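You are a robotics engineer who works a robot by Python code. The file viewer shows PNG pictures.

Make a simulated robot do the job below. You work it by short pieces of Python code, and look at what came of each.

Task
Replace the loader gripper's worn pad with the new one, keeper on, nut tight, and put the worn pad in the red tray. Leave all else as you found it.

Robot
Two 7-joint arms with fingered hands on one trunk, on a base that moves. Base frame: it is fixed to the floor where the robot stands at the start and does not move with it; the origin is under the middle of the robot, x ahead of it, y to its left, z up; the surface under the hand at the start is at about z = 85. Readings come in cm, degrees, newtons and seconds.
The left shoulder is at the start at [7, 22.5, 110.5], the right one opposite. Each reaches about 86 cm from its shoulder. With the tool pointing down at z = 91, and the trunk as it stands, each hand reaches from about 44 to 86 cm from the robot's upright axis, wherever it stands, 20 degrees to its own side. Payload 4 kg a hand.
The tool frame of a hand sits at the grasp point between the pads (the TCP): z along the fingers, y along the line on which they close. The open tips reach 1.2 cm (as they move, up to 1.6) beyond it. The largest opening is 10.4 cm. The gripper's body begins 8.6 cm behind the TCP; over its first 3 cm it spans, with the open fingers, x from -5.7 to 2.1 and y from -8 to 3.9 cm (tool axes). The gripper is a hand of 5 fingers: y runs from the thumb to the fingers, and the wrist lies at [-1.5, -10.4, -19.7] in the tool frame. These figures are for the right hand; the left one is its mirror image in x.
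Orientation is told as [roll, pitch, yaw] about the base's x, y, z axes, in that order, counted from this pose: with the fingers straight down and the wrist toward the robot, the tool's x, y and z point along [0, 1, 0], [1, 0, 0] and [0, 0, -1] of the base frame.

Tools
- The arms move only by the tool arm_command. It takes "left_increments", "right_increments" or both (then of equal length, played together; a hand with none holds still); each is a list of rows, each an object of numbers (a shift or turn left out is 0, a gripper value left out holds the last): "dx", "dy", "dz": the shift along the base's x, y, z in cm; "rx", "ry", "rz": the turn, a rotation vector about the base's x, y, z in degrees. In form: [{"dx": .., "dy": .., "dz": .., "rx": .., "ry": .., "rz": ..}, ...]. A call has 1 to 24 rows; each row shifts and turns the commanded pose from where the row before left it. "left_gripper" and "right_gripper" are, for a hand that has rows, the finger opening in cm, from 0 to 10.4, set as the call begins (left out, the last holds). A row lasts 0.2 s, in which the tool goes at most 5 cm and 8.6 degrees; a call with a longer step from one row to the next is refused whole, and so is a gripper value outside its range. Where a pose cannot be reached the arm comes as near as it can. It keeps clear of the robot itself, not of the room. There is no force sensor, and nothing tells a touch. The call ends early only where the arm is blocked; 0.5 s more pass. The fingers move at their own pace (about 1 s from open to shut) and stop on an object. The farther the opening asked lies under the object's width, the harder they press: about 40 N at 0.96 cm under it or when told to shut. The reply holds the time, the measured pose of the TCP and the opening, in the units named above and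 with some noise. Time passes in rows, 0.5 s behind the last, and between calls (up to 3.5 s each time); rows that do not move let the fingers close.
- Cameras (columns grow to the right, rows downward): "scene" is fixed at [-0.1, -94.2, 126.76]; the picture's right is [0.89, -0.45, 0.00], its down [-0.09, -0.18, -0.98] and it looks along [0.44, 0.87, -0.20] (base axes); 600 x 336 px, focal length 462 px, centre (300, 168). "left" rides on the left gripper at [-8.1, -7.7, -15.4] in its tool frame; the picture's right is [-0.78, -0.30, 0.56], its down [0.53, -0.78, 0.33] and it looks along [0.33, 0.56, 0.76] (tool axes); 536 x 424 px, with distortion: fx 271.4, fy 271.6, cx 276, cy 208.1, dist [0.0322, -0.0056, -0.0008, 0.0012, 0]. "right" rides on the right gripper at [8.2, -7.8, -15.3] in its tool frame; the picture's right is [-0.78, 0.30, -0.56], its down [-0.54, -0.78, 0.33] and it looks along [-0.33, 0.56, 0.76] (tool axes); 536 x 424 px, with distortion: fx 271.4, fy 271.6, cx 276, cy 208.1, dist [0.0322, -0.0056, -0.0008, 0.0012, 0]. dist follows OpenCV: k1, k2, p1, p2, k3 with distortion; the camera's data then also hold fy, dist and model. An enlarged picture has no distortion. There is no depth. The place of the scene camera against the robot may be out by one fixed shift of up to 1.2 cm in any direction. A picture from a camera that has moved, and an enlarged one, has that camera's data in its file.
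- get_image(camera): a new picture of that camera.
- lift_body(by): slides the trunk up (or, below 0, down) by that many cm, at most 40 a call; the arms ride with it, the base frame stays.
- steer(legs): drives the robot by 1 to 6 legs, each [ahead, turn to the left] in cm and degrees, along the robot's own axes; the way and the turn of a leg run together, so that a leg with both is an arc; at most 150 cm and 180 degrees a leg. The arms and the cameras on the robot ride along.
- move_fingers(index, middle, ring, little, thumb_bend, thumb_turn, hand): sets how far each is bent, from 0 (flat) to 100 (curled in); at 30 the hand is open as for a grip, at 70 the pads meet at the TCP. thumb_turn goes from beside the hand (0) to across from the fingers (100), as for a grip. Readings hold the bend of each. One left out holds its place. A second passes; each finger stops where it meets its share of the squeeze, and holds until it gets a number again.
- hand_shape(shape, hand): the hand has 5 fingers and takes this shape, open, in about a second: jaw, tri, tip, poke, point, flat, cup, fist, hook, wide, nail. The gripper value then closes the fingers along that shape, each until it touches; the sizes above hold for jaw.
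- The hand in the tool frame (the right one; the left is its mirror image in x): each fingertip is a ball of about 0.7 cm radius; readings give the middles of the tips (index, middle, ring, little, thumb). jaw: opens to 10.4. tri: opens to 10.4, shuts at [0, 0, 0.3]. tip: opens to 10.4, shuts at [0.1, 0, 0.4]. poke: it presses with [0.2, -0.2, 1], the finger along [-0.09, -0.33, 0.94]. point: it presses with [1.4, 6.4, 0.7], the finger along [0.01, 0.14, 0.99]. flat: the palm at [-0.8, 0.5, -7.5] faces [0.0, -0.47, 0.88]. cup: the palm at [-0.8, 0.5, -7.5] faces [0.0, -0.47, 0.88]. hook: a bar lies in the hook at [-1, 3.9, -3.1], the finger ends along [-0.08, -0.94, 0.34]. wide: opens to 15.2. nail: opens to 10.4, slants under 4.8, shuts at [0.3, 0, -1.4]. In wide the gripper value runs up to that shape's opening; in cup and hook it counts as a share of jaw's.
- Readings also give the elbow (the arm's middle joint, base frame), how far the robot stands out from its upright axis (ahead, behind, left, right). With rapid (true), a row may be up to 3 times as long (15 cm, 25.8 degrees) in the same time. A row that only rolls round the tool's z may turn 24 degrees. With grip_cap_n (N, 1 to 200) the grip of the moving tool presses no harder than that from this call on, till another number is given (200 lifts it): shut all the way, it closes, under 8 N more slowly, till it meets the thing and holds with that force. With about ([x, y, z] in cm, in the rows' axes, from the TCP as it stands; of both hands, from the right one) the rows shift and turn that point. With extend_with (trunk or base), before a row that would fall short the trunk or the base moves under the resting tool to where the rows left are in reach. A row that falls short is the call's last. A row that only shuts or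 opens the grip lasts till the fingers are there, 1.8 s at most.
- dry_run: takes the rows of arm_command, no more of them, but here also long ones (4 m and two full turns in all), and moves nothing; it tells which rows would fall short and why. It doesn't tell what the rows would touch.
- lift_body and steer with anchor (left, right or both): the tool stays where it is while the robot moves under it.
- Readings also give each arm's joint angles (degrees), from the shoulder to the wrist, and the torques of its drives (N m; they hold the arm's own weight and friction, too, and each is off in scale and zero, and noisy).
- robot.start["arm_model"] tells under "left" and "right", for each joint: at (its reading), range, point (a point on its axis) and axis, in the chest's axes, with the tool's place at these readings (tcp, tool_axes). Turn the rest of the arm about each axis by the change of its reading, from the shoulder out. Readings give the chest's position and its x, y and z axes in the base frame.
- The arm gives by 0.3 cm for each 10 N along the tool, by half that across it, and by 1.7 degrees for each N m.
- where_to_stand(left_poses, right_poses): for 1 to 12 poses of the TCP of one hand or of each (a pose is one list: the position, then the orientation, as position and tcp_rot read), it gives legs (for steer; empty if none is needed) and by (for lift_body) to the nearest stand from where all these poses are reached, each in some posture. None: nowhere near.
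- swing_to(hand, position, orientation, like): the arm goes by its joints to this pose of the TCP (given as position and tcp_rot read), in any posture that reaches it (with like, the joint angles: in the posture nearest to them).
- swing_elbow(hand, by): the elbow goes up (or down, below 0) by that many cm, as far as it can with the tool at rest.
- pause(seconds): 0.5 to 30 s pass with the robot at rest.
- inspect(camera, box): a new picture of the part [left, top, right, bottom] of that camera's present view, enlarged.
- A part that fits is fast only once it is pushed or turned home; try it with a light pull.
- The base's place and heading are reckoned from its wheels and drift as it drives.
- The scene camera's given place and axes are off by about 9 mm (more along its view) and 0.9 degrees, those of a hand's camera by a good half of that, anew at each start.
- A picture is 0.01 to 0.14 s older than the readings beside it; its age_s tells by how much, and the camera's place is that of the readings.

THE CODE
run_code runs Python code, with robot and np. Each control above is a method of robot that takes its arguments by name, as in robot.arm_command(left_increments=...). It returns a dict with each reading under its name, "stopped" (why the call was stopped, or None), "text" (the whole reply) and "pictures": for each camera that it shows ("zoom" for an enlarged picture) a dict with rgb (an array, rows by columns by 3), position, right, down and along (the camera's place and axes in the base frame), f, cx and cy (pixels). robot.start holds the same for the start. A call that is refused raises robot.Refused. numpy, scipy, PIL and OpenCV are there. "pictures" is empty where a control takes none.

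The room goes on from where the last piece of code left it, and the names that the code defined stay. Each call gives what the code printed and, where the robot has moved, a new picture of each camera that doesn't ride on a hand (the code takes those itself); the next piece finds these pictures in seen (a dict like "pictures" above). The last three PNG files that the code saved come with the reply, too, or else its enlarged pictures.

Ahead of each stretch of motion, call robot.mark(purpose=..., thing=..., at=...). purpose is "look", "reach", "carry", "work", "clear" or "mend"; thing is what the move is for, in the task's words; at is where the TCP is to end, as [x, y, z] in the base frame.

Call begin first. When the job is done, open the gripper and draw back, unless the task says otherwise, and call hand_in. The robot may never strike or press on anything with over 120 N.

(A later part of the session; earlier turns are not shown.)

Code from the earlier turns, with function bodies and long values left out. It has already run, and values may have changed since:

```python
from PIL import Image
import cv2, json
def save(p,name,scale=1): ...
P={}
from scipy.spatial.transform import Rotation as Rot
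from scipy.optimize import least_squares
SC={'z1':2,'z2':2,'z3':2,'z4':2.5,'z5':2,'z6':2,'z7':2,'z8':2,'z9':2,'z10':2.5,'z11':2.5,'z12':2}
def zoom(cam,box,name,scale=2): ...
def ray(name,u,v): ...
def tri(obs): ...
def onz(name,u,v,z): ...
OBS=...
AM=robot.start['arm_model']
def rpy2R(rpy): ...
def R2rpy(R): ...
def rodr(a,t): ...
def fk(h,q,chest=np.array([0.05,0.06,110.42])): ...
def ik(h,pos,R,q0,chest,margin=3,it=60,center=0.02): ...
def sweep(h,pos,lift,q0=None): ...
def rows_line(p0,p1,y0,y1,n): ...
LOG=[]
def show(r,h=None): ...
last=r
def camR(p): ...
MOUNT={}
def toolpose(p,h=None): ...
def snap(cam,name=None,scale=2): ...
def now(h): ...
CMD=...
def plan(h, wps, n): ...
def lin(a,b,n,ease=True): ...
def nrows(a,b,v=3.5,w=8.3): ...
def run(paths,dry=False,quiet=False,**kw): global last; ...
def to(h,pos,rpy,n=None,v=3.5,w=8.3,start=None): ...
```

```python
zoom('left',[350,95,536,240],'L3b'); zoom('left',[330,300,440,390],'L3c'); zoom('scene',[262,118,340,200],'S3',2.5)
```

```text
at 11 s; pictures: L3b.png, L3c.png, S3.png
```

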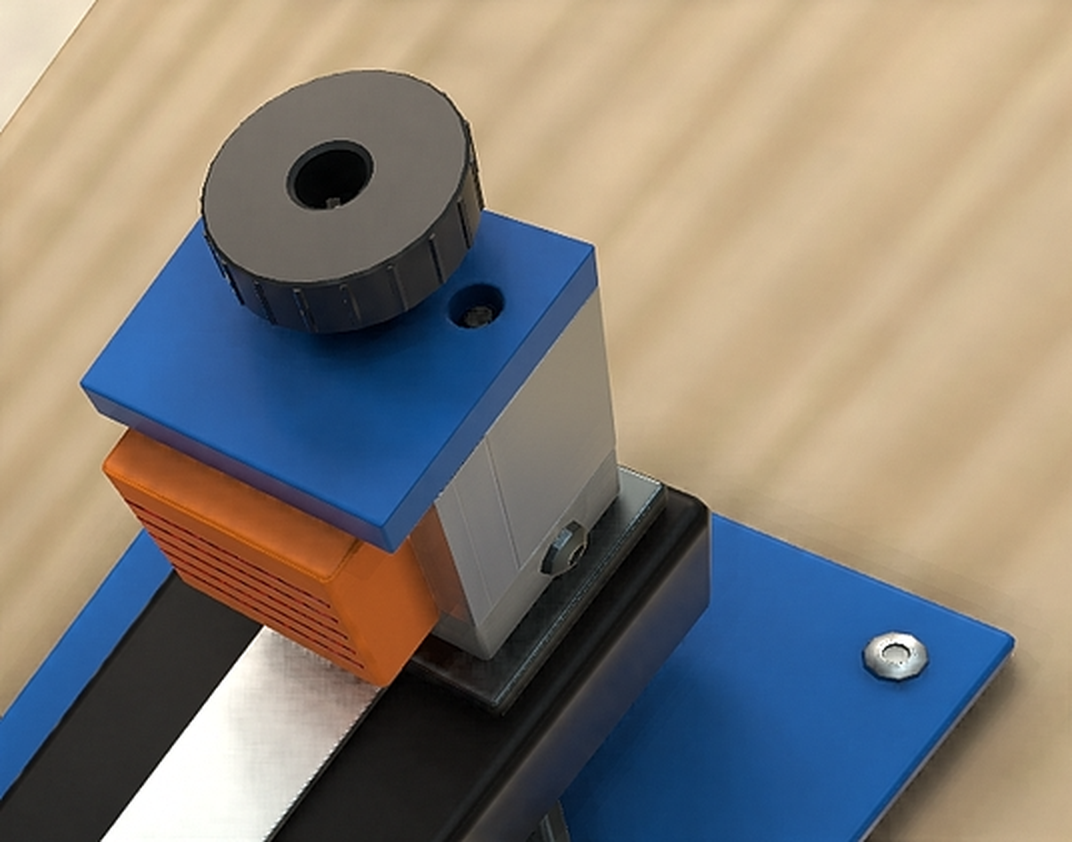

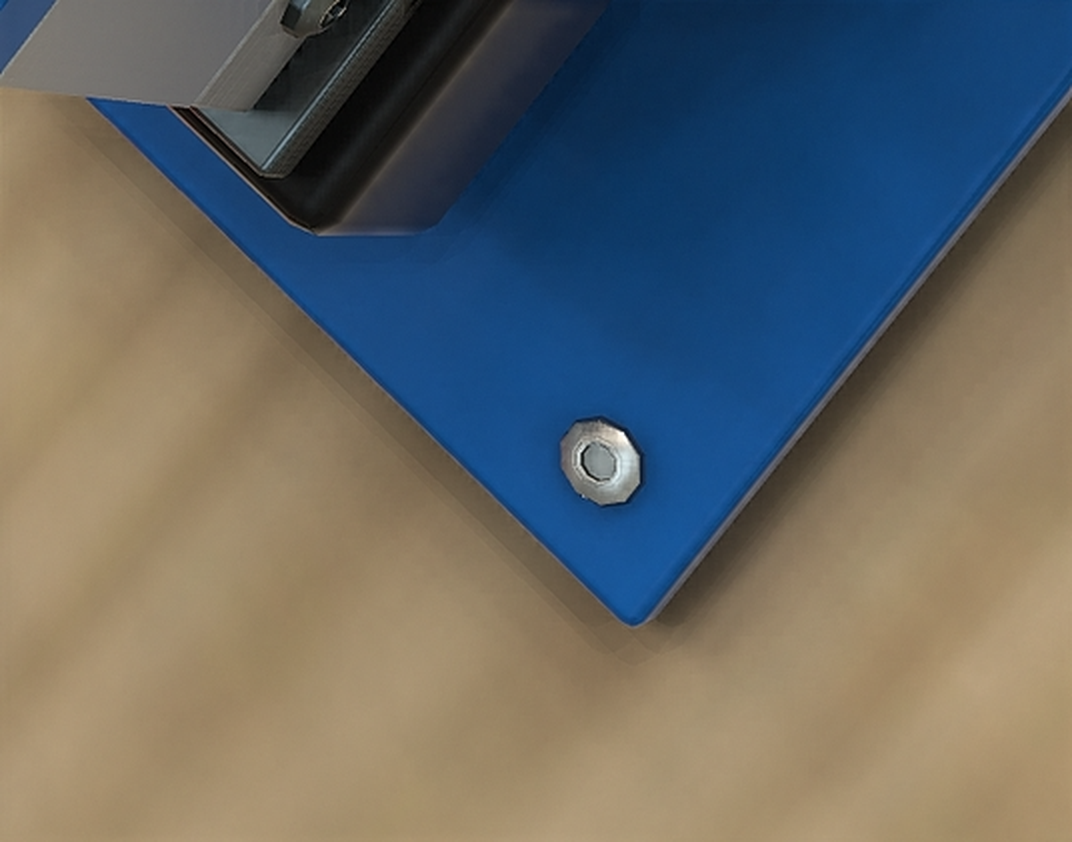

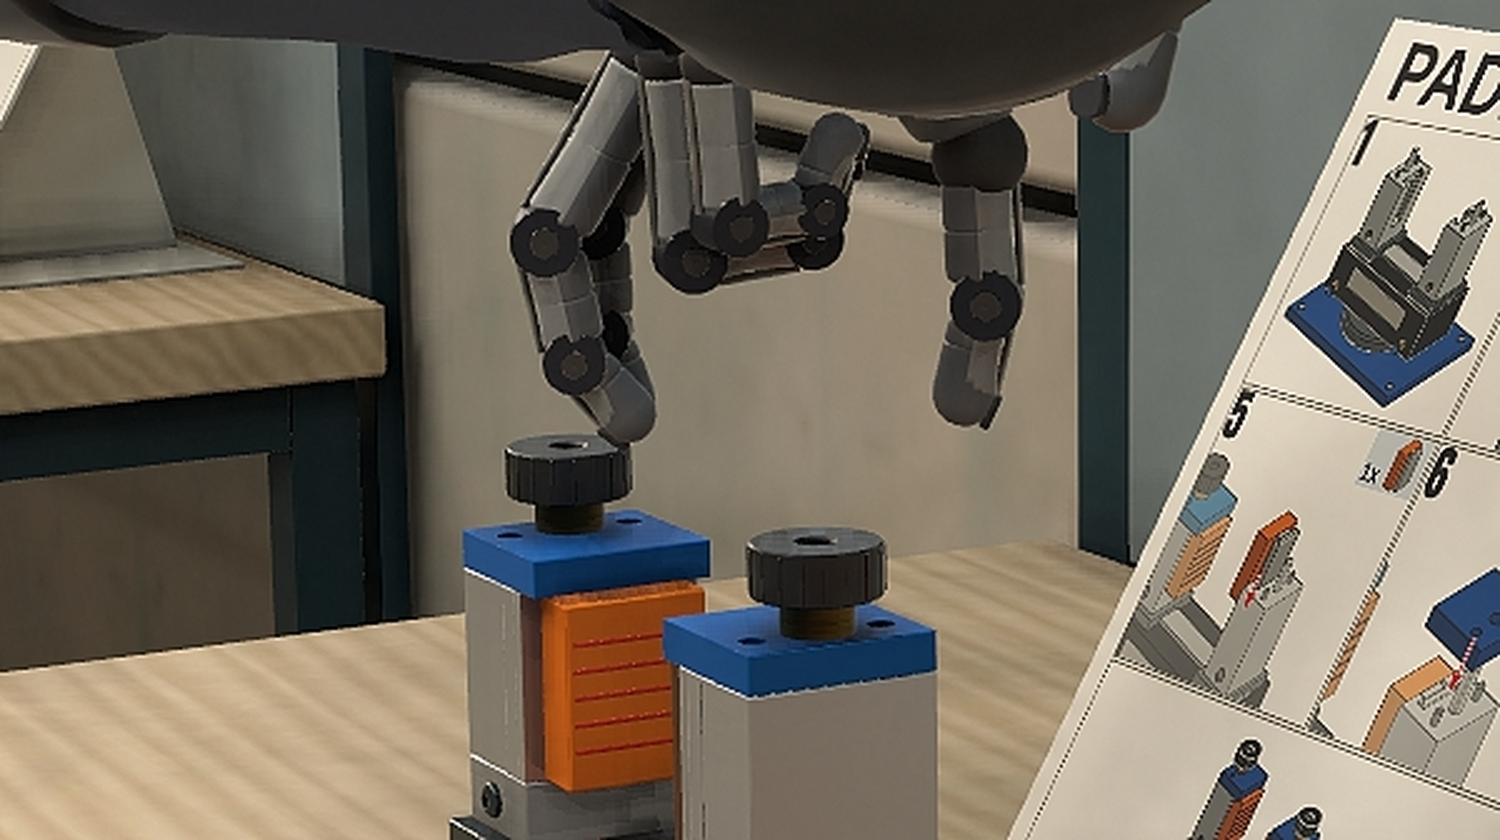

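```python
for n in ('z1','z4','z6','z10','z11'): P[n]['cam']='scene'
for n in ('z5','z9'): P[n]['cam']='left'
for n in ('z7','z8','z2','z3','z12'): P[n]['cam']='right'
def add(view,**k):
    for n,uv in k.items(): OBS.setdefault(n,[]).append((view,)+tuple(uv))
add('L1a',nut=(221,291),kA=(446,183),kC=(520,539),kD=(163,596),pin1=(410,290),s1=(896,214),wp1=(521,610),wp2=(239,646))
add('L1b',np1=(278,53),np2=(174,108),np3=(178,143),np4=(287,85))
add('L1c',k2a=(529,706),k2b=(110,703))
add('L2a',nut=(277,453),kA=(315,293),kB=(230,626),kC=(601,352),kD=(523,727),s1=(589,263),s2=(459,835),wp1=(669,416),wp2=(614,710))
add('L3a',nut=(323,460),kC=(419,192),kD=(702,405),kB=(482,697),pin2=(497,573),wp1=(513,192),wp2=(729,350))
add('z10',pin2=(870,354))
add('L3b',nut2=(330,175),k2a=(80,383),k2b=(383,529)); add('L3c',s2=(598,461)); add('z9',nut2=(136,272)); add('S3',nut2=(568,445),k2a=(533,563),k2b=(709,540))
tL3,RL3=toolpose(P['L3a'])
FIX=[('S3',964,396,tL3+RL3@np.array([0.0,-3.93,0.3]),3),('S3',625,413,tL3+RL3@np.array([0.9,3.9,0.35]),3)]
CAL={c:np.zeros(6) for c in ('left','right','scene')}
def vkey(p): return (p['cam'],)+tuple(np.round(p['position'],2))
DV={}
def campose(p,cal=None,dv=None):
    c=(cal or CAL)[p['cam']]; R=camR(p); t=np.array(p['position'],float)
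    t=t+R@c[:3]; R=R@Rot.from_rotvec(c[3:],degrees=True).as_matrix()
    d=(DV if dv is None else dv).get(vkey(p))
    if d is not None: t=t+d[:3]; R=Rot.from_rotvec(d[3:],degrees=True).as_matrix()@R
    return t,R
def proj(name,X,cal=None,dv=None):
    p=P[name]; t,R=campose(p,cal,dv); Y=(np.array(X,float)-t)@R; x=Y[...,0]/Y[...,2];y=Y[...,1]/Y[...,2]
    if p.get('dist') is not None:
        k1,k2,p1,p2,k3=p['dist']; r2=x*x+y*y; f=1+k1*r2+k2*r2*r2
        x,y=x*f+2*p1*x*y+p2*(r2+2*x*x),y*f+p1*(r2+2*y*y)+2*p2*x*y
    return np.stack([p['f']*x+p['cx'],p.get('fy',p['f'])*y+p['cy']],-1)*SC[name]
def ray(name,u,v):
    p=P[name]; s=SC[name]; u=u/s; v=v/s
    if p.get('dist') is not None:
        K=np.array([[p['f'],0,p['cx']],[0,p.get('fy',p['f']),p['cy']],[0,0,1]])
        x,y=cv2.undistortPoints(np.array([[[u,v]]],float),K,np.array(p['dist'],float))[0,0]
    else: x=(u-p['cx'])/p['f']; y=(v-p['cy'])/p['f']
    t,R=campose(p); d=R@np.array([x,y,1]); return t,d/np.linalg.norm(d)
PT={}
def BA(sv=0.05,sr=0.05,verbose=True):
    global DV
    names=[k for k in OBS if len(OBS[k])>=2]; X0=[PT.get(k,tri(OBS[k])[0]) for k in names]
    keys=sorted({vkey(P[o[0]]) for k in names for o in OBS[k] if P[o[0]]['cam']!='scene'})
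    cams=['left','right','scene']
    def unpack(x):
        cal={c:x[6*i:6*i+6] for i,c in enumerate(cams)}; dv={k:x[18+6*i:24+6*i] for i,k in enumerate(keys)}
        return cal,dv,x[18+6*len(keys):].reshape(-1,3)
    def res(x):
        cal,dv,X=unpack(x); out=[]
        byv={}
        for k,Xk in zip(names,X):
            for v,a,b in OBS[k]: byv.setdefault(v,[]).append((Xk,a,b,2.0 if k[:2] not in('wp','np') else 4.0))
        for v,a,b,Xk,s in FIX: byv.setdefault(v,[]).append((Xk,a,b,s))
        for v,l in byv.items():
            out.append(((proj(v,np.array([i[0] for i in l]),cal,dv)-np.array([i[1:3] for i in l]))/np.array([i[3] for i in l])[:,None]).ravel())
        for c in cams: out.append(cal[c]/(np.array([.3]*3+[.3]*3) if c!='scene' else np.array([.6,.6,1,.5,.5,.5])))
        for k in keys: out.append(dv[k]/np.array([sv]*3+[sr]*3))
        return np.concatenate(out)
    x0=np.r_[np.concatenate([CAL[c] for c in cams]),np.zeros(6*len(keys)),np.ravel(X0)]
    s=least_squares(res,x0,loss='soft_l1',f_scale=2); cal,dv,X=unpack(s.x)
    CAL.update(cal); DV=dv; PT.update(dict(zip(names,X)))
    if verbose:
        print('cost',s.cost); print(cal)
        for k in keys: print(k[0],np.array(k[1:]),dv[k])
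        for k in names: print(k,PT[k],[ (v,)+tuple(np.round(proj(v,PT[k])-[a,b]).astype(int).tolist()) for v,a,b in OBS[k]])
        for v,a,b,Xk,s_ in FIX: print(v,proj(v,Xk)-[a,b])
BA()
```

```text
cost 44.53517914638939
{'left': array([-0.114,  0.126, -0.043, -0.344,  0.761,  0.076]), 'right': array([ 0.837, -0.064, -0.819, -0.262,  0.51 , -0.38 ]), 'scene': array([ 0.107,  0.258,  0.117, -0.379,  0.088,  0.932])}
left [ 38.47  11.51 125.64] [-0.003 -0.037  0.06  -0.018 -0.001 -0.011]
left [ 40.14   6.77 125.68] [ 0.07  -0.021 -0.038 -0.001 -0.017  0.008]
left [ 50.8   12.66 124.13] [ 0.014  0.062 -0.046  0.023 -0.018 -0.004]
left [ 60.69   5.7  121.88] [-0.018 -0.013  0.029  0.003  0.007  0.006]
right [ 41.42  -4.52 131.75] [-0.002 -0.005  0.019 -0.015  0.002 -0.   ]
kA [ 47.947  -0.286 100.752] [('z10', -1, 0), ('z7', 0, 0), ('z5', 1, -1), ('L1a', 0, 2), ('L2a', 1, 0)]
kB [ 52.883  -0.306 100.76 ] [('z10', 1, 0), ('z7', 0, -2), ('L2a', 1, -1), ('L3a', -1, 0)]
kC [ 47.972   4.143 100.715] [('z10', 1, -2), ('z7', 0, 2), ('z5', 0, 0), ('L1a', 1, -3), ('L2a', 1, 1), ('L3a', 2, -1)]
kD [ 52.901   4.155 100.743] [('z7', -1, 0), ('z5', -2, 2), ('L1a', 0, -1), ('L2a', -1, 0), ('L3a', -1, 2)]
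nut [ 50.416   0.963 102.948] [('z10', -1, 0), ('z7', 1, 0), ('z5', 1, 0), ('L1a', -1, 1), ('L2a', 1, 0), ('L3a', 0, 1)]
pin1 [ 48.711   0.974 100.744] [('z10', 1, 0), ('z7', 0, -1), ('z5', 2, 0), ('L1a', 1, 2)]
wp1 [48.502  4.852 99.598] [('z7', -1, 0), ('z5', -1, 0), ('L1a', 0, -3), ('L2a', 2, 2), ('L3a', -1, -1)]
wp2 [52.384  4.858 99.639] [('z7', -1, -1), ('z5', -2, -1), ('L1a', 3, 2), ('L2a', -3, -3), ('L3a', 1, 3)]
s1 [44.232 -1.813 86.365] [('z4', -1, 0), ('z7', 1, 0), ('L1a', 1, 1), ('L2a', -1, 0)]
s2 [56.553 -1.885 86.425] [('z4', -1, 0), ('z7', 0, 2), ('L2a', 0, 1), ('L3c', 0, 0)]
s3 [44.376 17.559 86.275] [('z4', 1, 0), ('z9', 0, 1)]
np1 [ 46.82  -36.376  90.196] [('z6', 0, 0), ('z8', 1, 0), ('L1b', 0, 1)]
np2 [ 50.647 -36.619  90.208] [('z6', -1, 0), ('z8', 2, 0), ('L1b', 0, 2)]
np3 [ 50.744 -35.151  90.201] [('z6', -1, 1), ('z8', 0, -1), ('L1b', 0, -2)]
np4 [ 46.888 -34.909  90.189] [('z6', 0, 0), ('z8', -1, 1), ('L1b', -3, 0)]
np4b [ 46.897 -34.945  85.374] [('z6', 1, 0), ('z8', -1, 1)]
k2a [ 47.95   11.561 100.697] [('z10', -2, 2), ('z9', -5, -11), ('L1c', 0, 0), ('L3b', -2, 1), ('S3', -1, -1)]
k2b [ 52.948  11.562 100.684] [('z10', 0, 0), ('z9', -1, 1), ('L1c', 0, -2), ('L3b', 0, -2), ('S3', 1, 0)]
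pin2 [ 52.103   0.955 100.754] [('L3a', 0, -1), ('z10', 1, 0)]
nut2 [ 50.489  14.747 102.91 ] [('L3b', 1, 0), ('z9', 1, 0), ('S3', 0, -1)]
S3 [ 0.891 -0.501]
S3 [ 4.333 -1.149]
at 11 s; pictures: none, as the robot has not moved
```

```python
NUT=PT['nut'].copy()
robot.mark(purpose='reach',thing='nut',at=[50.42,0.85,102.66])
w=to('left',[50.42,0.84,102.64],[0,0,-205],n=4)
r=run({'left':w},left_gripper=5.0)
print(r['left_fingertips'])
zoom('scene',[275,140,335,195],'S4',2.5); zoom('left',[215,190,365,330],'L4a')
print(proj('L4a',NUT))
```

```text
left cmd [ 50.42   0.84 102.64] [   0.    0. -205.] | cam [ 50.19   0.83 102.75] [  0.2   -0.13 155.22] | read [50.36, 0.94, 102.55] [0.2, -0.2, 155.2] w 4.95 q [92.0, -2.0, -102.0, 53.0, 118.0, -114.0, -147.0]
["left joints allow a turn about the tool's z of: [30.0, -140.0]"]
[[-0.96, 3.2, 0.4], [0.84, 3.2, 0.39], [2.49, -0.73, -5.51], [3.65, -0.8, -6.13], [-0.06, -3.29, 0.32]]
[450.098 390.555]
at 12 s; pictures: scene, S4.png, L4a.png
```

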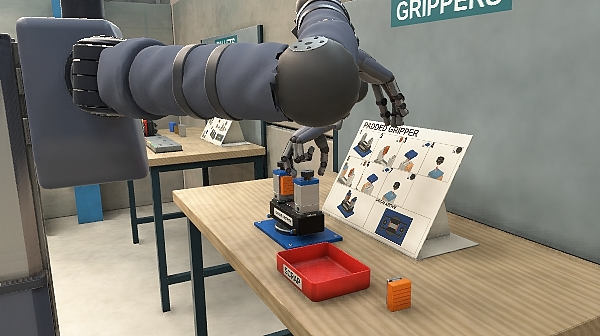

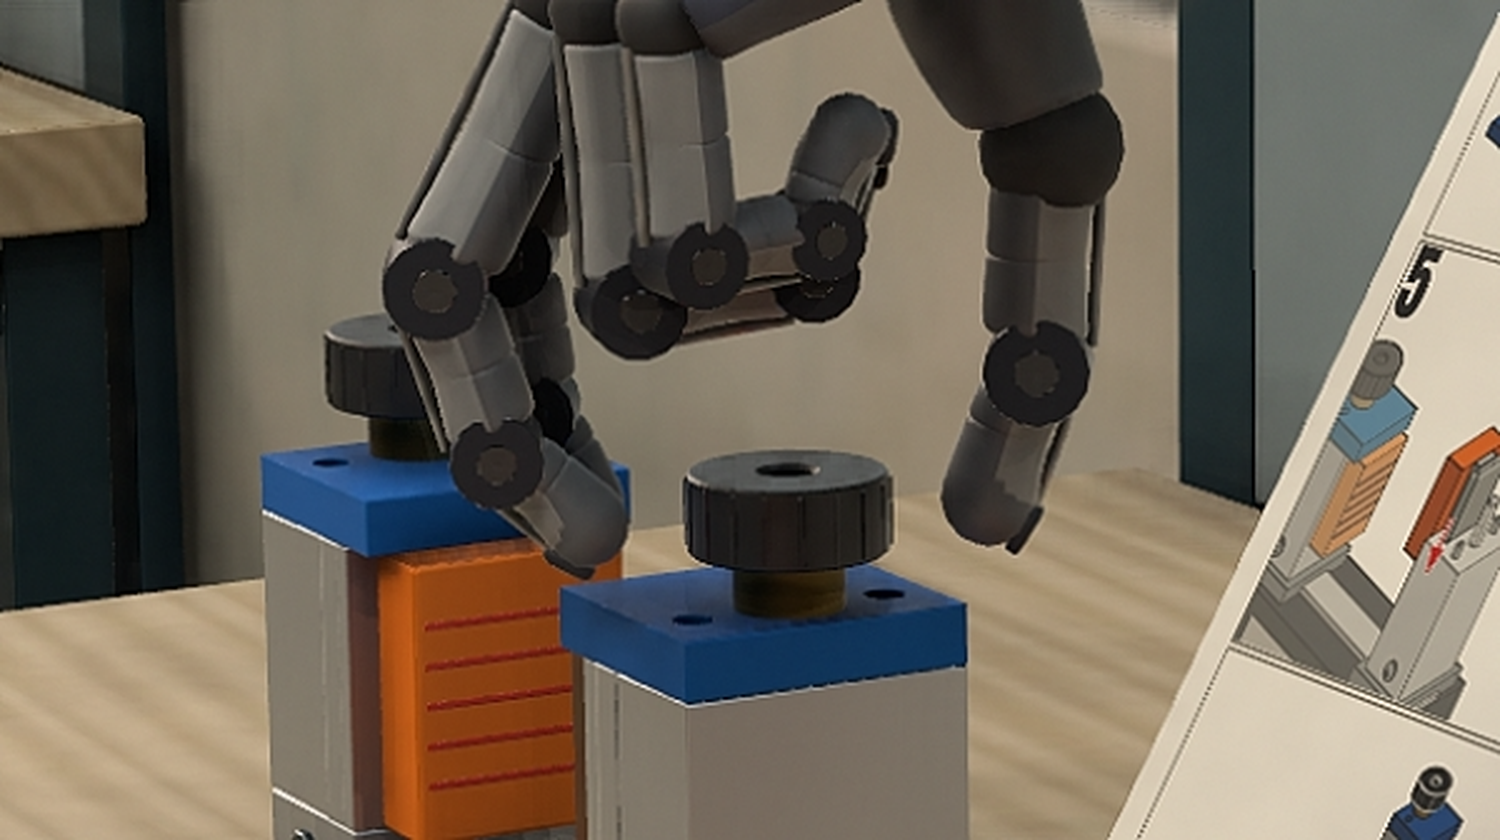

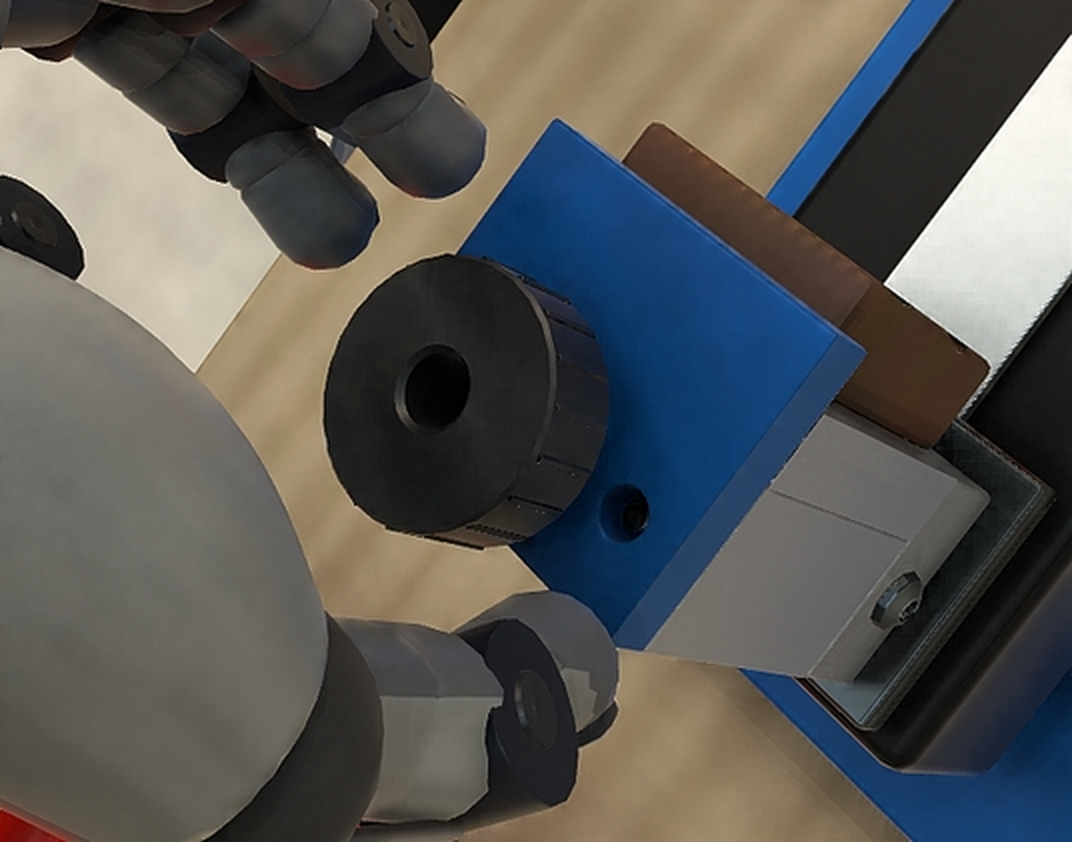

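```python
add('L4a',nut=(432,388),kC=(556,119),kD=(838,334),kB=(613,645),pin2=(623,513),wp1=(654,122))
def locate(view,obs,fitrot=0.15,store=True):
    # correct a view's pose from known points
    p=P[view]; k=vkey(p)
    X=np.array([PT[n] if isinstance(n,str) else n for n,_ in obs]); U=np.array([u for _,u in obs],float)
    def res(d): return np.r_[((proj(view,X,None,{k:d})-U)/1.5).ravel(),d[:3]/0.3,d[3:]/fitrot]
    s=least_squares(res,np.zeros(6))
    if store: DV[k]=s.x
    t,R=toolpose(p); Rd=Rot.from_rotvec(s.x[3:],degrees=True).as_matrix(); c=np.array(p['position'])
    tt=c+s.x[:3]+Rd@(t-c)
    print(view,'dv',s.x,'tool',tt,R2rpy(Rd@R),'res',np.round(s.fun[:-6]*1.5,1))
    return tt,Rd@R
locate('L4a',[(n,o[1:]) for n in OBS for o in OBS[n] if o[0]=='L4a'])
for v in ('z5','L1a','L2a','L3a'): locate(v,[(n,o[1:]) for n in OBS for o in OBS[n] if o[0]==v],store=False)
```

```text
L4a dv [ 0.13   0.107 -0.047 -0.076 -0.086 -0.169] tool [ 50.33    0.947 102.689] [  0.233  -0.021 155.048] res [-7.1 -0.3  1.2  0.5  1.7 -2.9  1.7  2.5  1.   0.3  1.9 -0. ]
z5 dv [-0.062 -0.016  0.153 -0.007 -0.019  0.039] tool [ 46.108  19.597 110.394] [-0.007 -0.019  0.039] res [-0.  -0.9 -0.1 -0.4 -0.9  2.2  0.8  1.3  1.  -0.3 -0.5 -0.7 -0.6 -1.3]
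L1a dv [ 0.14  -0.08  -0.104  0.058  0.095  0.129] tool [ 50.125   1.375 110.186] [  0.098   0.033 -74.94 ] res [ 0.4  1.2  0.8 -2.7 -1.8 -0.6 -1.7  0.7  0.7  1.5 -0.2 -2.4  1.4  2.4  0.6  0.3]
L2a dv [-0.002  0.046 -0.119 -0.005 -0.078 -0.071] tool [ 50.123   1.532 108.625] [   0.096   -0.004 -139.992] res [-0.2 -0.2  0.1 -0.   1.1  0.8 -0.5  0.6 -0.1  0.1  2.2  1.  -2.4 -2.5 -0.6 -0.6  0.4  1. ]
L3a dv [-0.011 -0.04   0.011 -0.003  0.02  -0.13 ] tool [ 50.227   1.524 106.538] [  0.24   -0.097 155.006] res [-0.1 -0.5  1.6 -1.2 -1.1  0.8 -0.1  0.6 -1.6 -0.9  1.2  1.8  0.2 -0.8]
at 12 s; pictures: none, as the robot has not moved
```

```python
PRI={}
def setprior(view,cmd,read):
    p=P[view]; t,_=toolpose(p); PRI[vkey(p)]=np.r_[(np.array(cmd)+np.array(read)+t)/3-t,0,0,0]
setprior('z5',[46.17,19.61,110.22],[46.14,19.63,110.2]); setprior('L1a',[50.25,1.4,110],[50.25,1.4,110.11]); setprior('L2a',[50.25,1.4,108.5],[50.12,1.34,108.61]); setprior('L3a',[50.25,1.4,106.5],[50.24,1.44,106.45]); setprior('L4a',[50.42,.84,102.64],[50.36,.94,102.55])
def BA(sv=0.07,sr=0.08,verbose=True):
    global DV
    names=[k for k in OBS if len(OBS[k])>=2]; X0=[PT[k] if k in PT else tri(OBS[k])[0] for k in names]
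    keys=sorted({vkey(P[o[0]]) for k in names for o in OBS[k] if P[o[0]]['cam']!='scene'})
    cams=['left','right','scene']
    def unpack(x):
        cal={c:x[6*i:6*i+6] for i,c in enumerate(cams)}; dv={k:x[18+6*i:24+6*i] for i,k in enumerate(keys)}
        return cal,dv,x[18+6*len(keys):].reshape(-1,3)
    byv={}
    for i,k in enumerate(names):
        for v,a,b in OBS[k]: byv.setdefault(v,[]).append((i,a,b,2.0 if k[:2] not in('wp','np') else 4.0))
    byv={v:np.array(l,float) for v,l in byv.items()}
    def res(x):
        cal,dv,X=unpack(x); out=[]
        for v,l in byv.items(): out.append(((proj(v,X[l[:,0].astype(int)],cal,dv)-l[:,1:3])/l[:,3:4]).ravel())
        for v,a,b,Xk,s in FIX: out.append((proj(v,Xk,cal,dv)-[a,b])/s)
        for c in cams: out.append(cal[c]/(np.array([.3]*3+[.3]*3) if c!='scene' else np.array([.6,.6,1,.5,.5,.5])))
        for k in keys: out.append((dv[k]-PRI.get(k,0))/np.array([sv]*3+[sr]*3))
        return np.concatenate(out)
    x0=np.r_[np.concatenate([CAL[c] for c in cams]),np.concatenate([DV.get(k,np.zeros(6)) for k in keys]),np.ravel(X0)]
    s=least_squares(res,x0,loss='soft_l1',f_scale=2); cal,dv,X=unpack(s.x)
    CAL.update(cal); DV.update(dv); PT.update(dict(zip(names,X)))
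    print('cost',s.cost); print(cal)
    if verbose:
        for k in keys: print(k[0],np.array(k[1:]),dv[k],PRI.get(k))
        for k in names: print(k,PT[k],[ (v,)+tuple(np.round(proj(v,PT[k])-[a,b]).astype(int).tolist()) for v,a,b in OBS[k]])
        for v,a,b,Xk,s_ in FIX: print(v,proj(v,Xk)-[a,b])
OBS['k2a']=[o for o in OBS['k2a'] if o[0]!='z9']
t4=np.array([50.33,.9,102.65]);R4=rpy2R([.2,-.1,155.1])
FIX+=[('S4',988,498,t4+R4@np.array([-0.03,-3.27,0.32]),5),('S4',582,522,t4+R4@np.array([0.87,3.2,0.38]),5)]
BA()
def truetool(view):
    p=P[view]; d=DV.get(vkey(p),np.zeros(6)); t,R=toolpose(p); Rd=Rot.from_rotvec(d[3:],degrees=True).as_matrix(); c=np.array(p['position'])
    return c+d[:3]+Rd@(t-c),Rd@R
for v in ('z5','L1a','L2a','L3a','L4a'): t,R=truetool(v); print(v,t,R2rpy(R))
```

```text
cost 35.30084903295439
{'left': array([-0.055,  0.073, -0.016, -0.426,  0.762,  0.025]), 'right': array([ 0.734, -0.045, -0.634, -0.206,  0.482, -0.386]), 'scene': array([ 0.133,  0.332,  0.249, -0.366,  0.092,  0.938])}
left [ 38.47  11.51 125.64] [-0.001 -0.022  0.009 -0.024 -0.004  0.02 ] [-0.01   0.007 -0.02   0.     0.     0.   ]
left [ 40.14   6.77 125.68] [ 0.206 -0.031 -0.168  0.005 -0.012 -0.017] [ 0.167 -0.011 -0.171  0.     0.     0.   ]
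left [ 50.8   12.66 124.13] [ 0.073 -0.032 -0.158  0.023 -0.039 -0.003] [ 0.045 -0.077 -0.126  0.     0.     0.   ]
left [ 60.63   4.99 118.1 ] [ 0.142  0.041 -0.106 -0.007 -0.01  -0.015] [ 0.134  0.04  -0.101  0.     0.     0.   ]
left [ 60.69   5.7  121.88] [-0.028 -0.094 -0.025  0.021  0.007  0.016] [-0.005 -0.081 -0.032  0.     0.     0.   ]
right [ 41.42  -4.52 131.75] [-0.004 -0.01   0.034 -0.039  0.004  0.001] None
kA [ 47.981  -0.294 100.703] [('z10', 0, 0), ('z7', 0, 0), ('z5', 0, -1), ('L1a', 0, 1), ('L2a', 0, 0)]
kB [ 52.922  -0.296 100.695] [('z10', 1, 1), ('z7', 1, -2), ('L2a', 1, 1), ('L3a', 1, 0), ('L4a', -6, 0)]
kC [ 48.      4.118 100.671] [('z10', 1, -2), ('z7', 0, 2), ('z5', 0, 0), ('L1a', 1, -4), ('L2a', 1, 1), ('L3a', 2, -1), ('L4a', 1, 0)]
kD [ 52.917   4.132 100.682] [('z7', -1, 0), ('z5', -2, 2), ('L1a', 0, -1), ('L2a', -1, 0), ('L3a', -2, 2), ('L4a', 1, -1)]
nut [ 50.439   0.957 102.898] [('z10', -1, 0), ('z7', 0, 0), ('z5', 1, 1), ('L1a', -1, 1), ('L2a', 0, -1), ('L3a', 0, 0), ('L4a', 1, 1)]
pin1 [ 48.741   0.962 100.697] [('z10', 1, 0), ('z7', 0, -1), ('z5', 1, -1), ('L1a', 1, 1)]
wp1 [48.529  4.827 99.559] [('z7', -1, 0), ('z5', -1, -1), ('L1a', 0, -3), ('L2a', 2, 1), ('L3a', -2, -1), ('L4a', 1, 0)]
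wp2 [52.401  4.839 99.585] [('z7', -1, -1), ('z5', -2, -1), ('L1a', 3, 2), ('L2a', -3, -3), ('L3a', 1, 3)]
s1 [44.293 -1.811 86.328] [('z4', 0, 0), ('z7', 1, 0), ('L1a', 1, 1), ('L2a', 0, 0)]
s2 [56.582 -1.88  86.387] [('z4', -1, 0), ('z7', 1, 2), ('L2a', -1, 1), ('L3c', 0, 0)]
s3 [44.376 17.495 86.261] [('z4', 1, 0), ('z9', 0, 0)]
np1 [ 46.906 -36.278  90.108] [('z6', 0, 0), ('z8', 0, 0), ('L1b', 0, 1)]
np2 [ 50.726 -36.522  90.119] [('z6', -1, 1), ('z8', 2, 0), ('L1b', -1, 2)]
np3 [ 50.821 -35.056  90.114] [('z6', -1, 1), ('z8', 0, -1), ('L1b', 0, -2)]
np4 [ 46.972 -34.814  90.102] [('z6', 0, 0), ('z8', -1, 1), ('L1b', -3, 0)]
np4b [ 46.98  -34.854  85.293] [('z6', 2, -1), ('z8', -1, 1)]
k2a [ 47.992  11.512 100.666] [('z10', 0, 1), ('L1c', -1, 2), ('L3b', -2, 1), ('S3', 0, -2)]
k2b [ 52.96   11.52  100.639] [('z10', 0, 1), ('z9', 0, 0), ('L1c', -1, -1), ('L3b', 0, -2), ('S3', 0, 0)]
pin2 [ 52.126   0.942 100.707] [('L3a', -1, 0), ('z10', 0, 0), ('L4a', 1, 0)]
nut2 [ 50.494  14.706 102.856] [('L3b', 1, 0), ('z9', 1, 0), ('S3', -1, -1)]
S3 [-0.316 -2.804]
S3 [ 2.711 -3.432]
S4 [3.552 3.605]
S4 [-2.41   5.067]
z5 [ 46.168  19.584 110.246] [-0.024 -0.004  0.02 ]
L1a [ 50.207   1.384 110.145] [  0.187  -0.045 -75.087]
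L2a [ 50.201   1.46  108.581] [   0.049   -0.016 -139.923]
L3a [ 50.224   1.451 106.498] [  0.213  -0.096 155.152]
L4a [ 50.333   0.872 102.639] [  0.202  -0.119 155.202]
at 12 s; pictures: none, as the robot has not moved
```

```python
OBS['kB']=[o for o in OBS['kB'] if o[0]!='L4a']
AX=np.array([50.48,0.93])
robot.mark(purpose='work',thing='nut',at=[50.45,0.95,102.6])
r=run({'left':[(np.r_[AX,102.6],[0,0,-205])]*3},left_gripper=2.0)
print(r['left_fingertips'],r['left_bend'],r['left_joint torques'])
zoom('scene',[275,140,335,195],'S5',2.5); zoom('left',[215,190,365,330],'L5a')
```

```text
left cmd [ 50.48   0.93 102.6 ] [   0.    0. -205.] | cam [ 50.59   0.93 102.57] [  0.13  -0.16 155.21] | read [50.43, 0.86, 102.44] [0.1, 0.0, 155.3] w 2.41 q [92.0, -2.0, -102.0, 53.0, 118.0, -114.0, -148.0]
["left joints allow a turn about the tool's z of: [30.0, -140.0]"]
[[-0.84, 1.78, 0.32], [0.99, 1.99, 0.32], [2.53, -0.75, -5.7], [3.62, -0.77, -6.5], [0.04, -1.76, 0.25]] [62.0, 62.0, 97.0, 98.0, 61.0, 100.0] [12.36, 0.21, 4.61, 0.36, 0.37, -0.99, 0.2]
at 13 s; pictures: scene, S5.png, L5a.png
```

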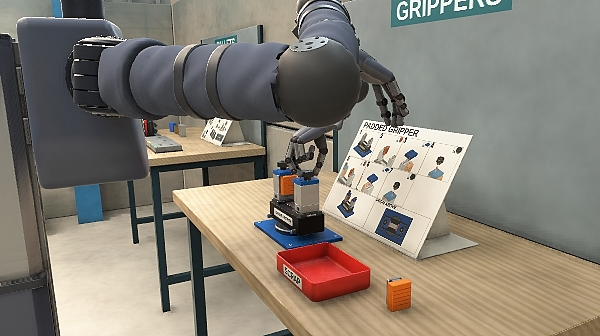

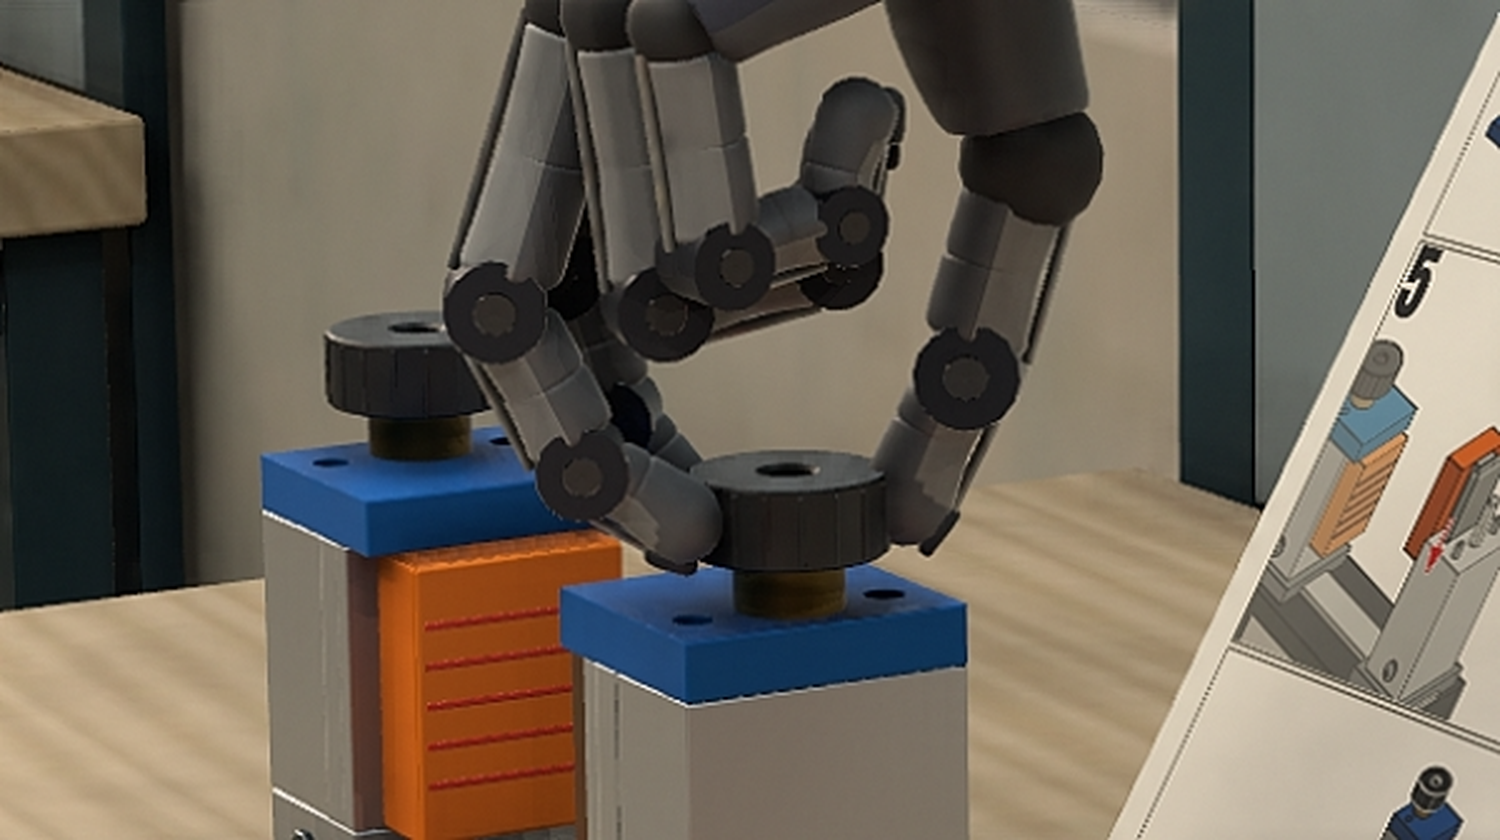

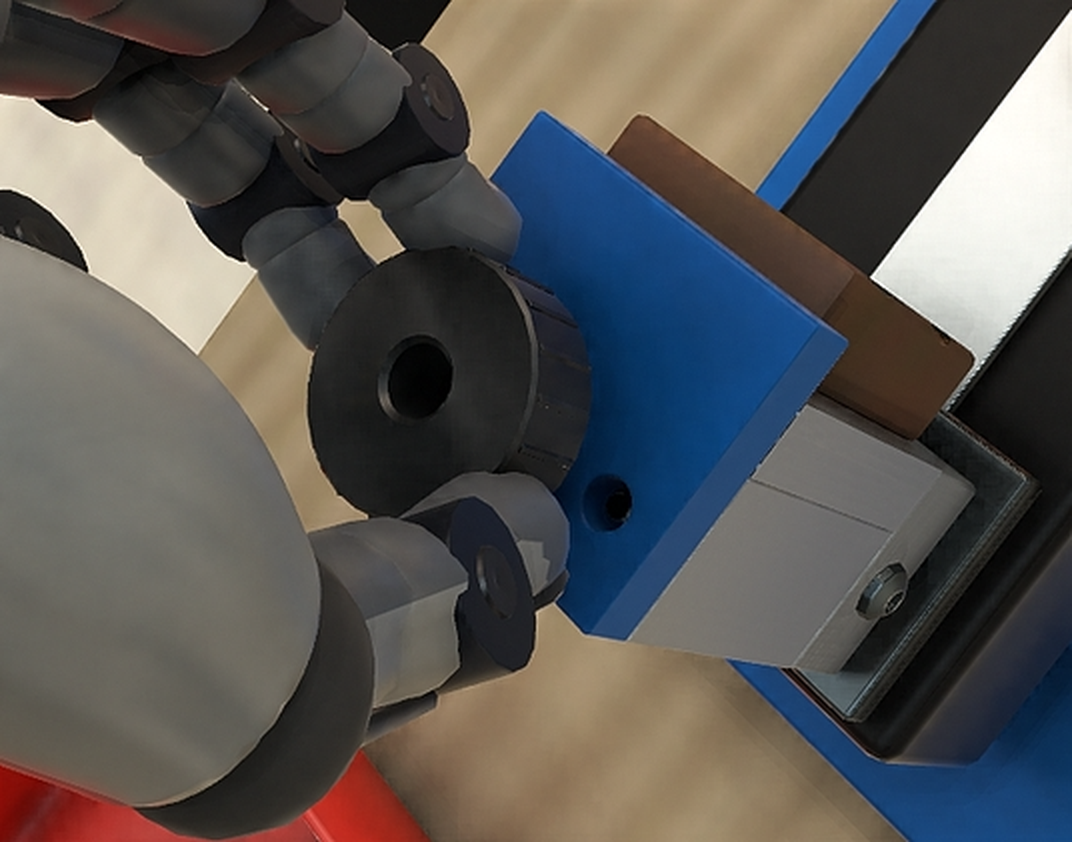

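```python
r=run({'left':to('left',np.r_[AX,102.65],[0,0,-85])})
print(r['left_fingertips'],r['left_bend'],r['left_joint torques'])
zoom('scene',[275,140,335,195],'S6',2.5); zoom('left',[215,190,365,330],'L6a')
```

```text
left cmd [ 50.48   0.93 102.65] [  0.   0. -85.] | cam [ 50.34   0.96 102.82] [  0.05  -0.26 -84.9 ] | read [50.39, 0.88, 102.63] [0.1, -0.2, -84.9] w 2.32 q [100.0, 31.0, -108.0, 97.0, 115.0, -42.0, -31.0]
["left joints allow a turn about the tool's z of: [150.0, -20.0]"]
[[-0.94, 1.83, 0.38], [0.86, 1.96, 0.36], [2.63, -0.38, -6.65], [3.68, -0.53, -6.95], [-0.03, -2.01, 0.22]] [62.0, 61.0, 100.0, 100.0, 61.0, 100.0] [11.32, 0.65, 6.66, -0.14, -0.08, 0.66, 0.21]
at 17 s; pictures: scene, S6.png, L6a.png
```

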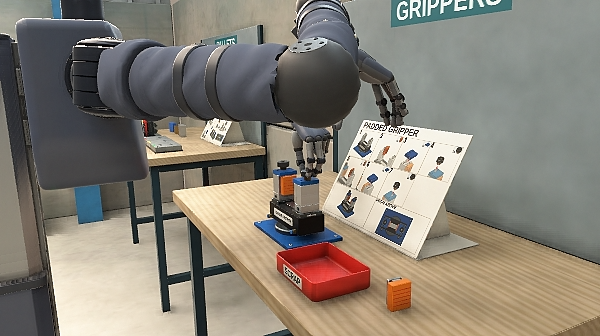

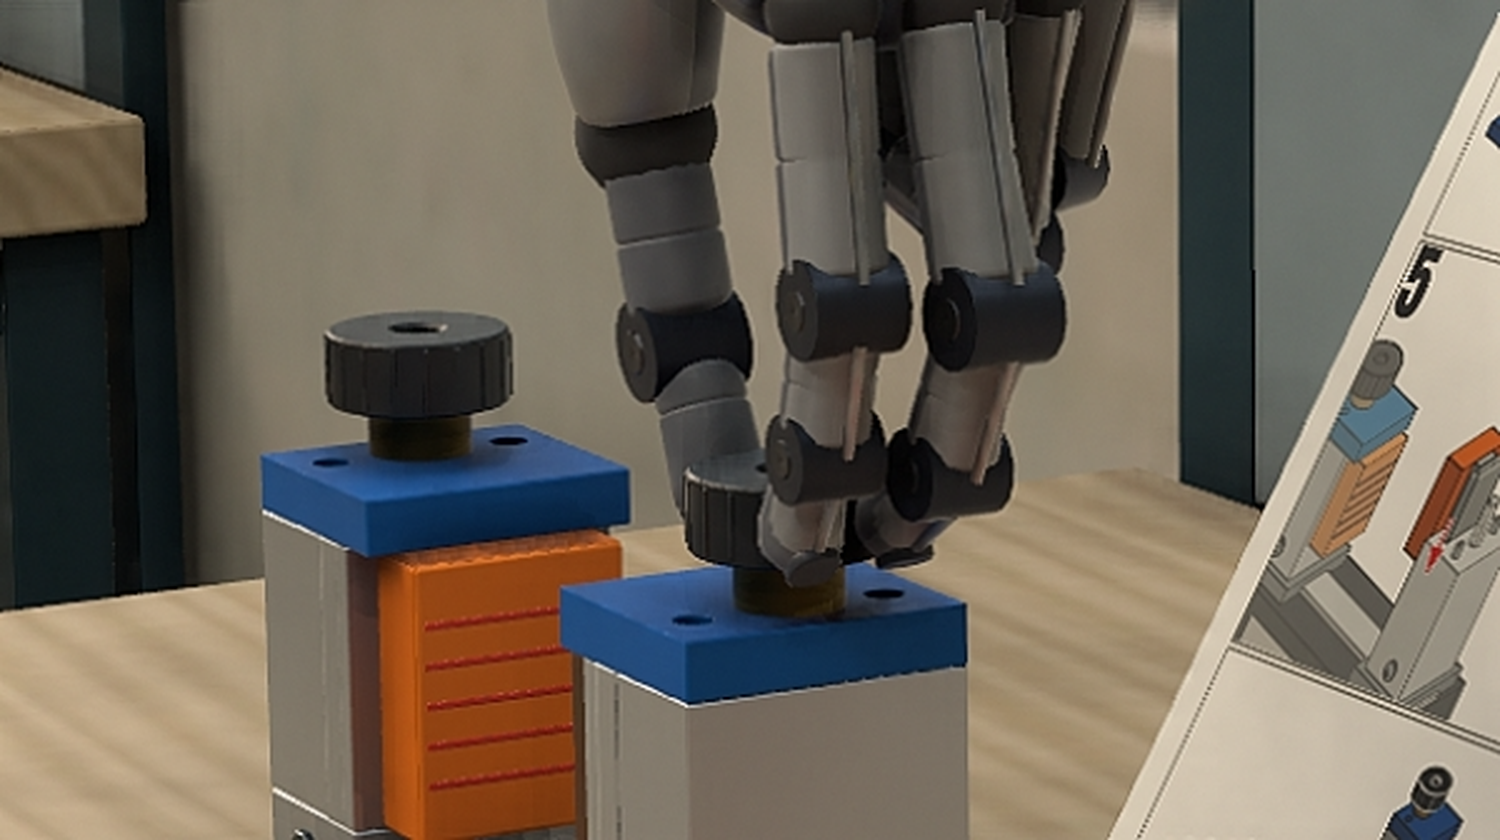

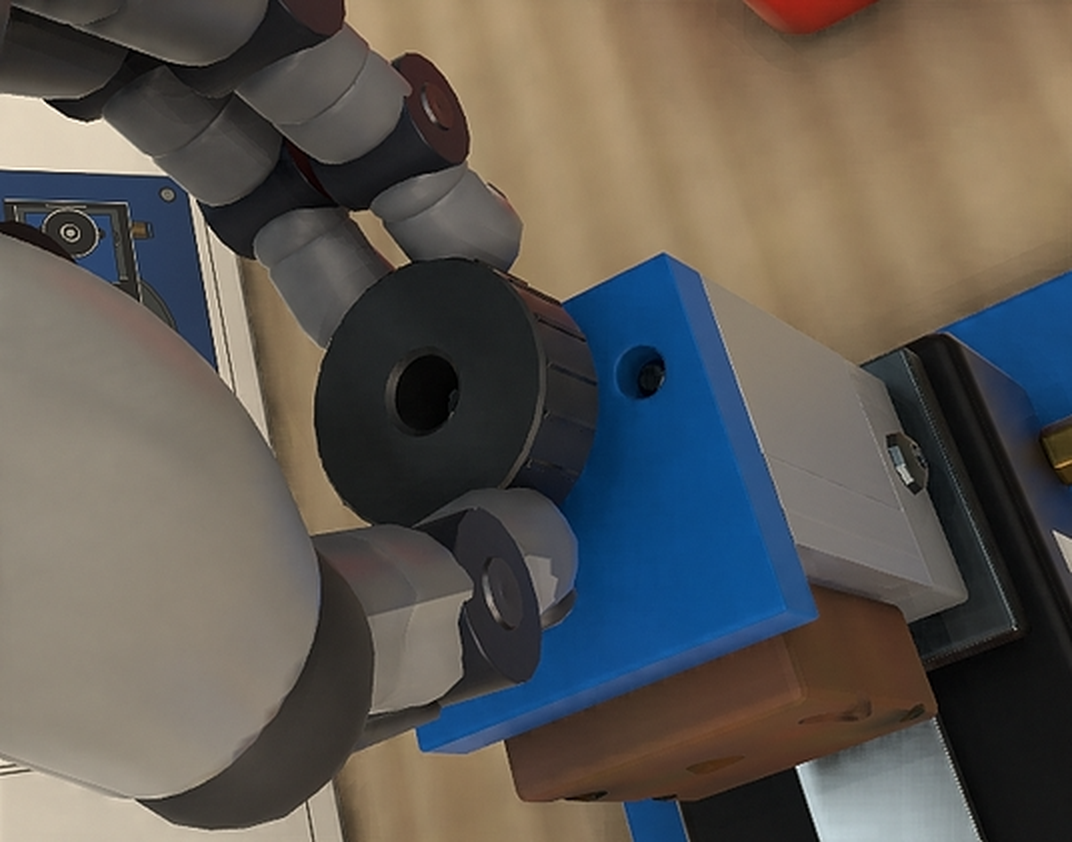

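```python
run({'left':to('left',np.r_[AX,102.75],[0,0,100],n=22,w=9)},dry=True)
run({'left':to('left',np.r_[AX,102.65],[0,0,100],n=13)},dry=True)
def crop(names,box,out,k=4):
    ims=[]
    for n in names:
        s=SC[n]; a=P[n]['rgb'][int(box[1]/s):int(box[3]/s),int(box[0]/s):int(box[2]/s)]
        ims.append(cv2.resize(a,None,fx=k,fy=k,interpolation=cv2.INTER_CUBIC))
    Image.fromarray(np.hstack(ims)).save(out)
crop(['S4','S5','S6'],[660,430,900,640],'c.png',5)
print(last['text'])
```

```text
every row is in reach
left fingertips at the last pose, as now bent (base frame): [[51.0, 2.9, 102.2], [49.2, 2.7, 102.2], [47.9, 0.1, 109.2], [46.9, -0.2, 109.6], [50.8, -1.0, 102.3]]
every row is in reach
left fingertips at the last pose, as now bent (base frame): [[51.0, 2.9, 102.2], [49.2, 2.7, 102.2], [47.9, 0.1, 109.2], [46.9, -0.2, 109.6], [50.8, -1.0, 102.3]]
t: 16.9
left_position: [50.39, 0.88, 102.63]
left_tcp_rot: [0.1, -0.2, -84.9]
left_gripper_width: 2.32
left_shape: tri
left_bend: [62.0, 61.0, 100.0, 100.0, 61.0, 100.0]
left_fingertips: [[-0.94, 1.83, 0.38], [0.86, 1.96, 0.36], [2.63, -0.38, -6.65], [3.68, -0.53, -6.95], [-0.03, -2.01, 0.22]]
left_joint angles: [99.5, 30.8, -108.4, 97.2, 115.2, -41.8, -30.9]
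left_joint torques: [11.32, 0.65, 6.66, -0.14, -0.08, 0.66, 0.21]
left_elbow: [35.99, 38.03, 129.95]
right_position: [49.35, -24.07, 116.56]
right_tcp_rot: [0.1, -0.1, 0.0]
right_gripper_width: 10.38
right_shape: jaw
right_bend: [30.0, 30.0, 30.0, 30.0, 30.0, 97.0]
right_fingertips: [[0.66, 5.76, 0.3], [-1.08, 5.96, 0.35], [-2.78, 5.93, 0.03], [-4.18, 5.74, -1.91], [-0.09, -5.93, 0.21]]
right_joint angles: [84.2, 61.2, -61.3, 123.7, -111.5, 92.3, -123.0]
right_joint torques: [12.11, 0.56, 6.18, -0.68, -0.85, -0.12, 0.23]
right_elbow: [24.63, -50.63, 124.9]
left joints allow a turn about the tool's z of: [150.0, -20.0]
trunk travel left (down, up): [-75.0, 19.0]
robot x, y, heading: [-0.02, 0.11, 0.0]
stands out: [56.9, 27.0, 45.1, 58.0]
chest position: [0.17, 0.0, 125.48]
chest axes: [[1.0, 0.0, -0.0001], [0.0, 1.0, 0.0001], [0.0001, -0.0001, 1.0]]
at 17 s; pictures: scene, c.png
```

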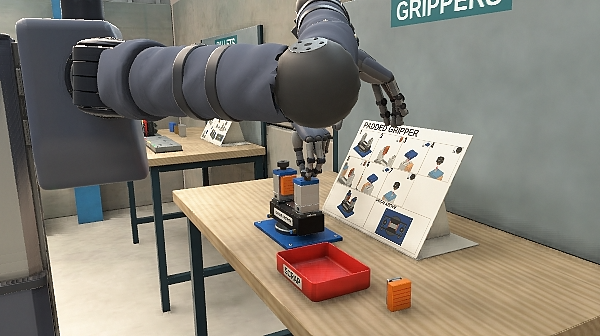

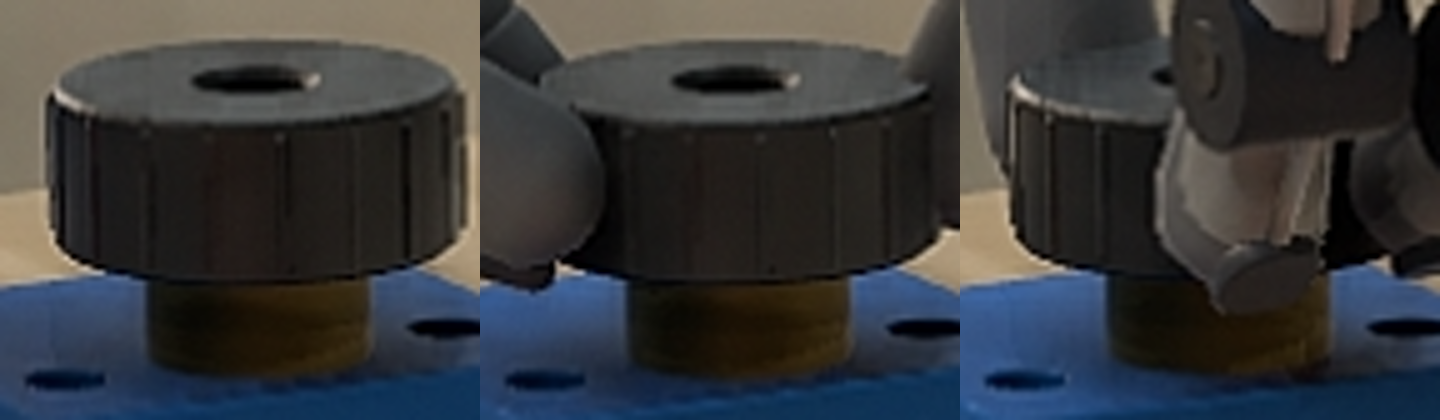

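```python
r=run({'left':to('left',np.r_[AX,102.65],[0,0,100],n=13)})
print(r['left_fingertips'],r['left_bend'],r['left_joint torques'],r['t'])
zoom('scene',[275,140,335,195],'S7',2.5); zoom('left',[215,190,365,330],'L7a')
```

```text
left cmd [ 50.48   0.93 102.65] [  0.   0. 100.] | cam [ 50.36   0.95 102.71] [ -0.07  -0.12 100.46] | read [50.41, 0.88, 102.67] [-0.1, -0.3, 100.6] w 2.33 q [96.0, -3.0, -104.0, 71.0, 96.0, -115.0, 172.0]
["left joints allow a turn about the tool's z of: [160.0, 0.0]"]
[[-0.94, 1.83, 0.38], [0.89, 1.85, 0.3], [2.63, -0.38, -6.65], [3.68, -0.53, -6.95], [-0.15, -2.08, 0.32]] [62.0, 62.0, 100.0, 100.0, 60.0, 100.0] [10.35, 0.79, 4.52, 0.17, 0.06, -0.39, 0.07] 20.1
at 20 s; pictures: scene, S7.png, L7a.png
```

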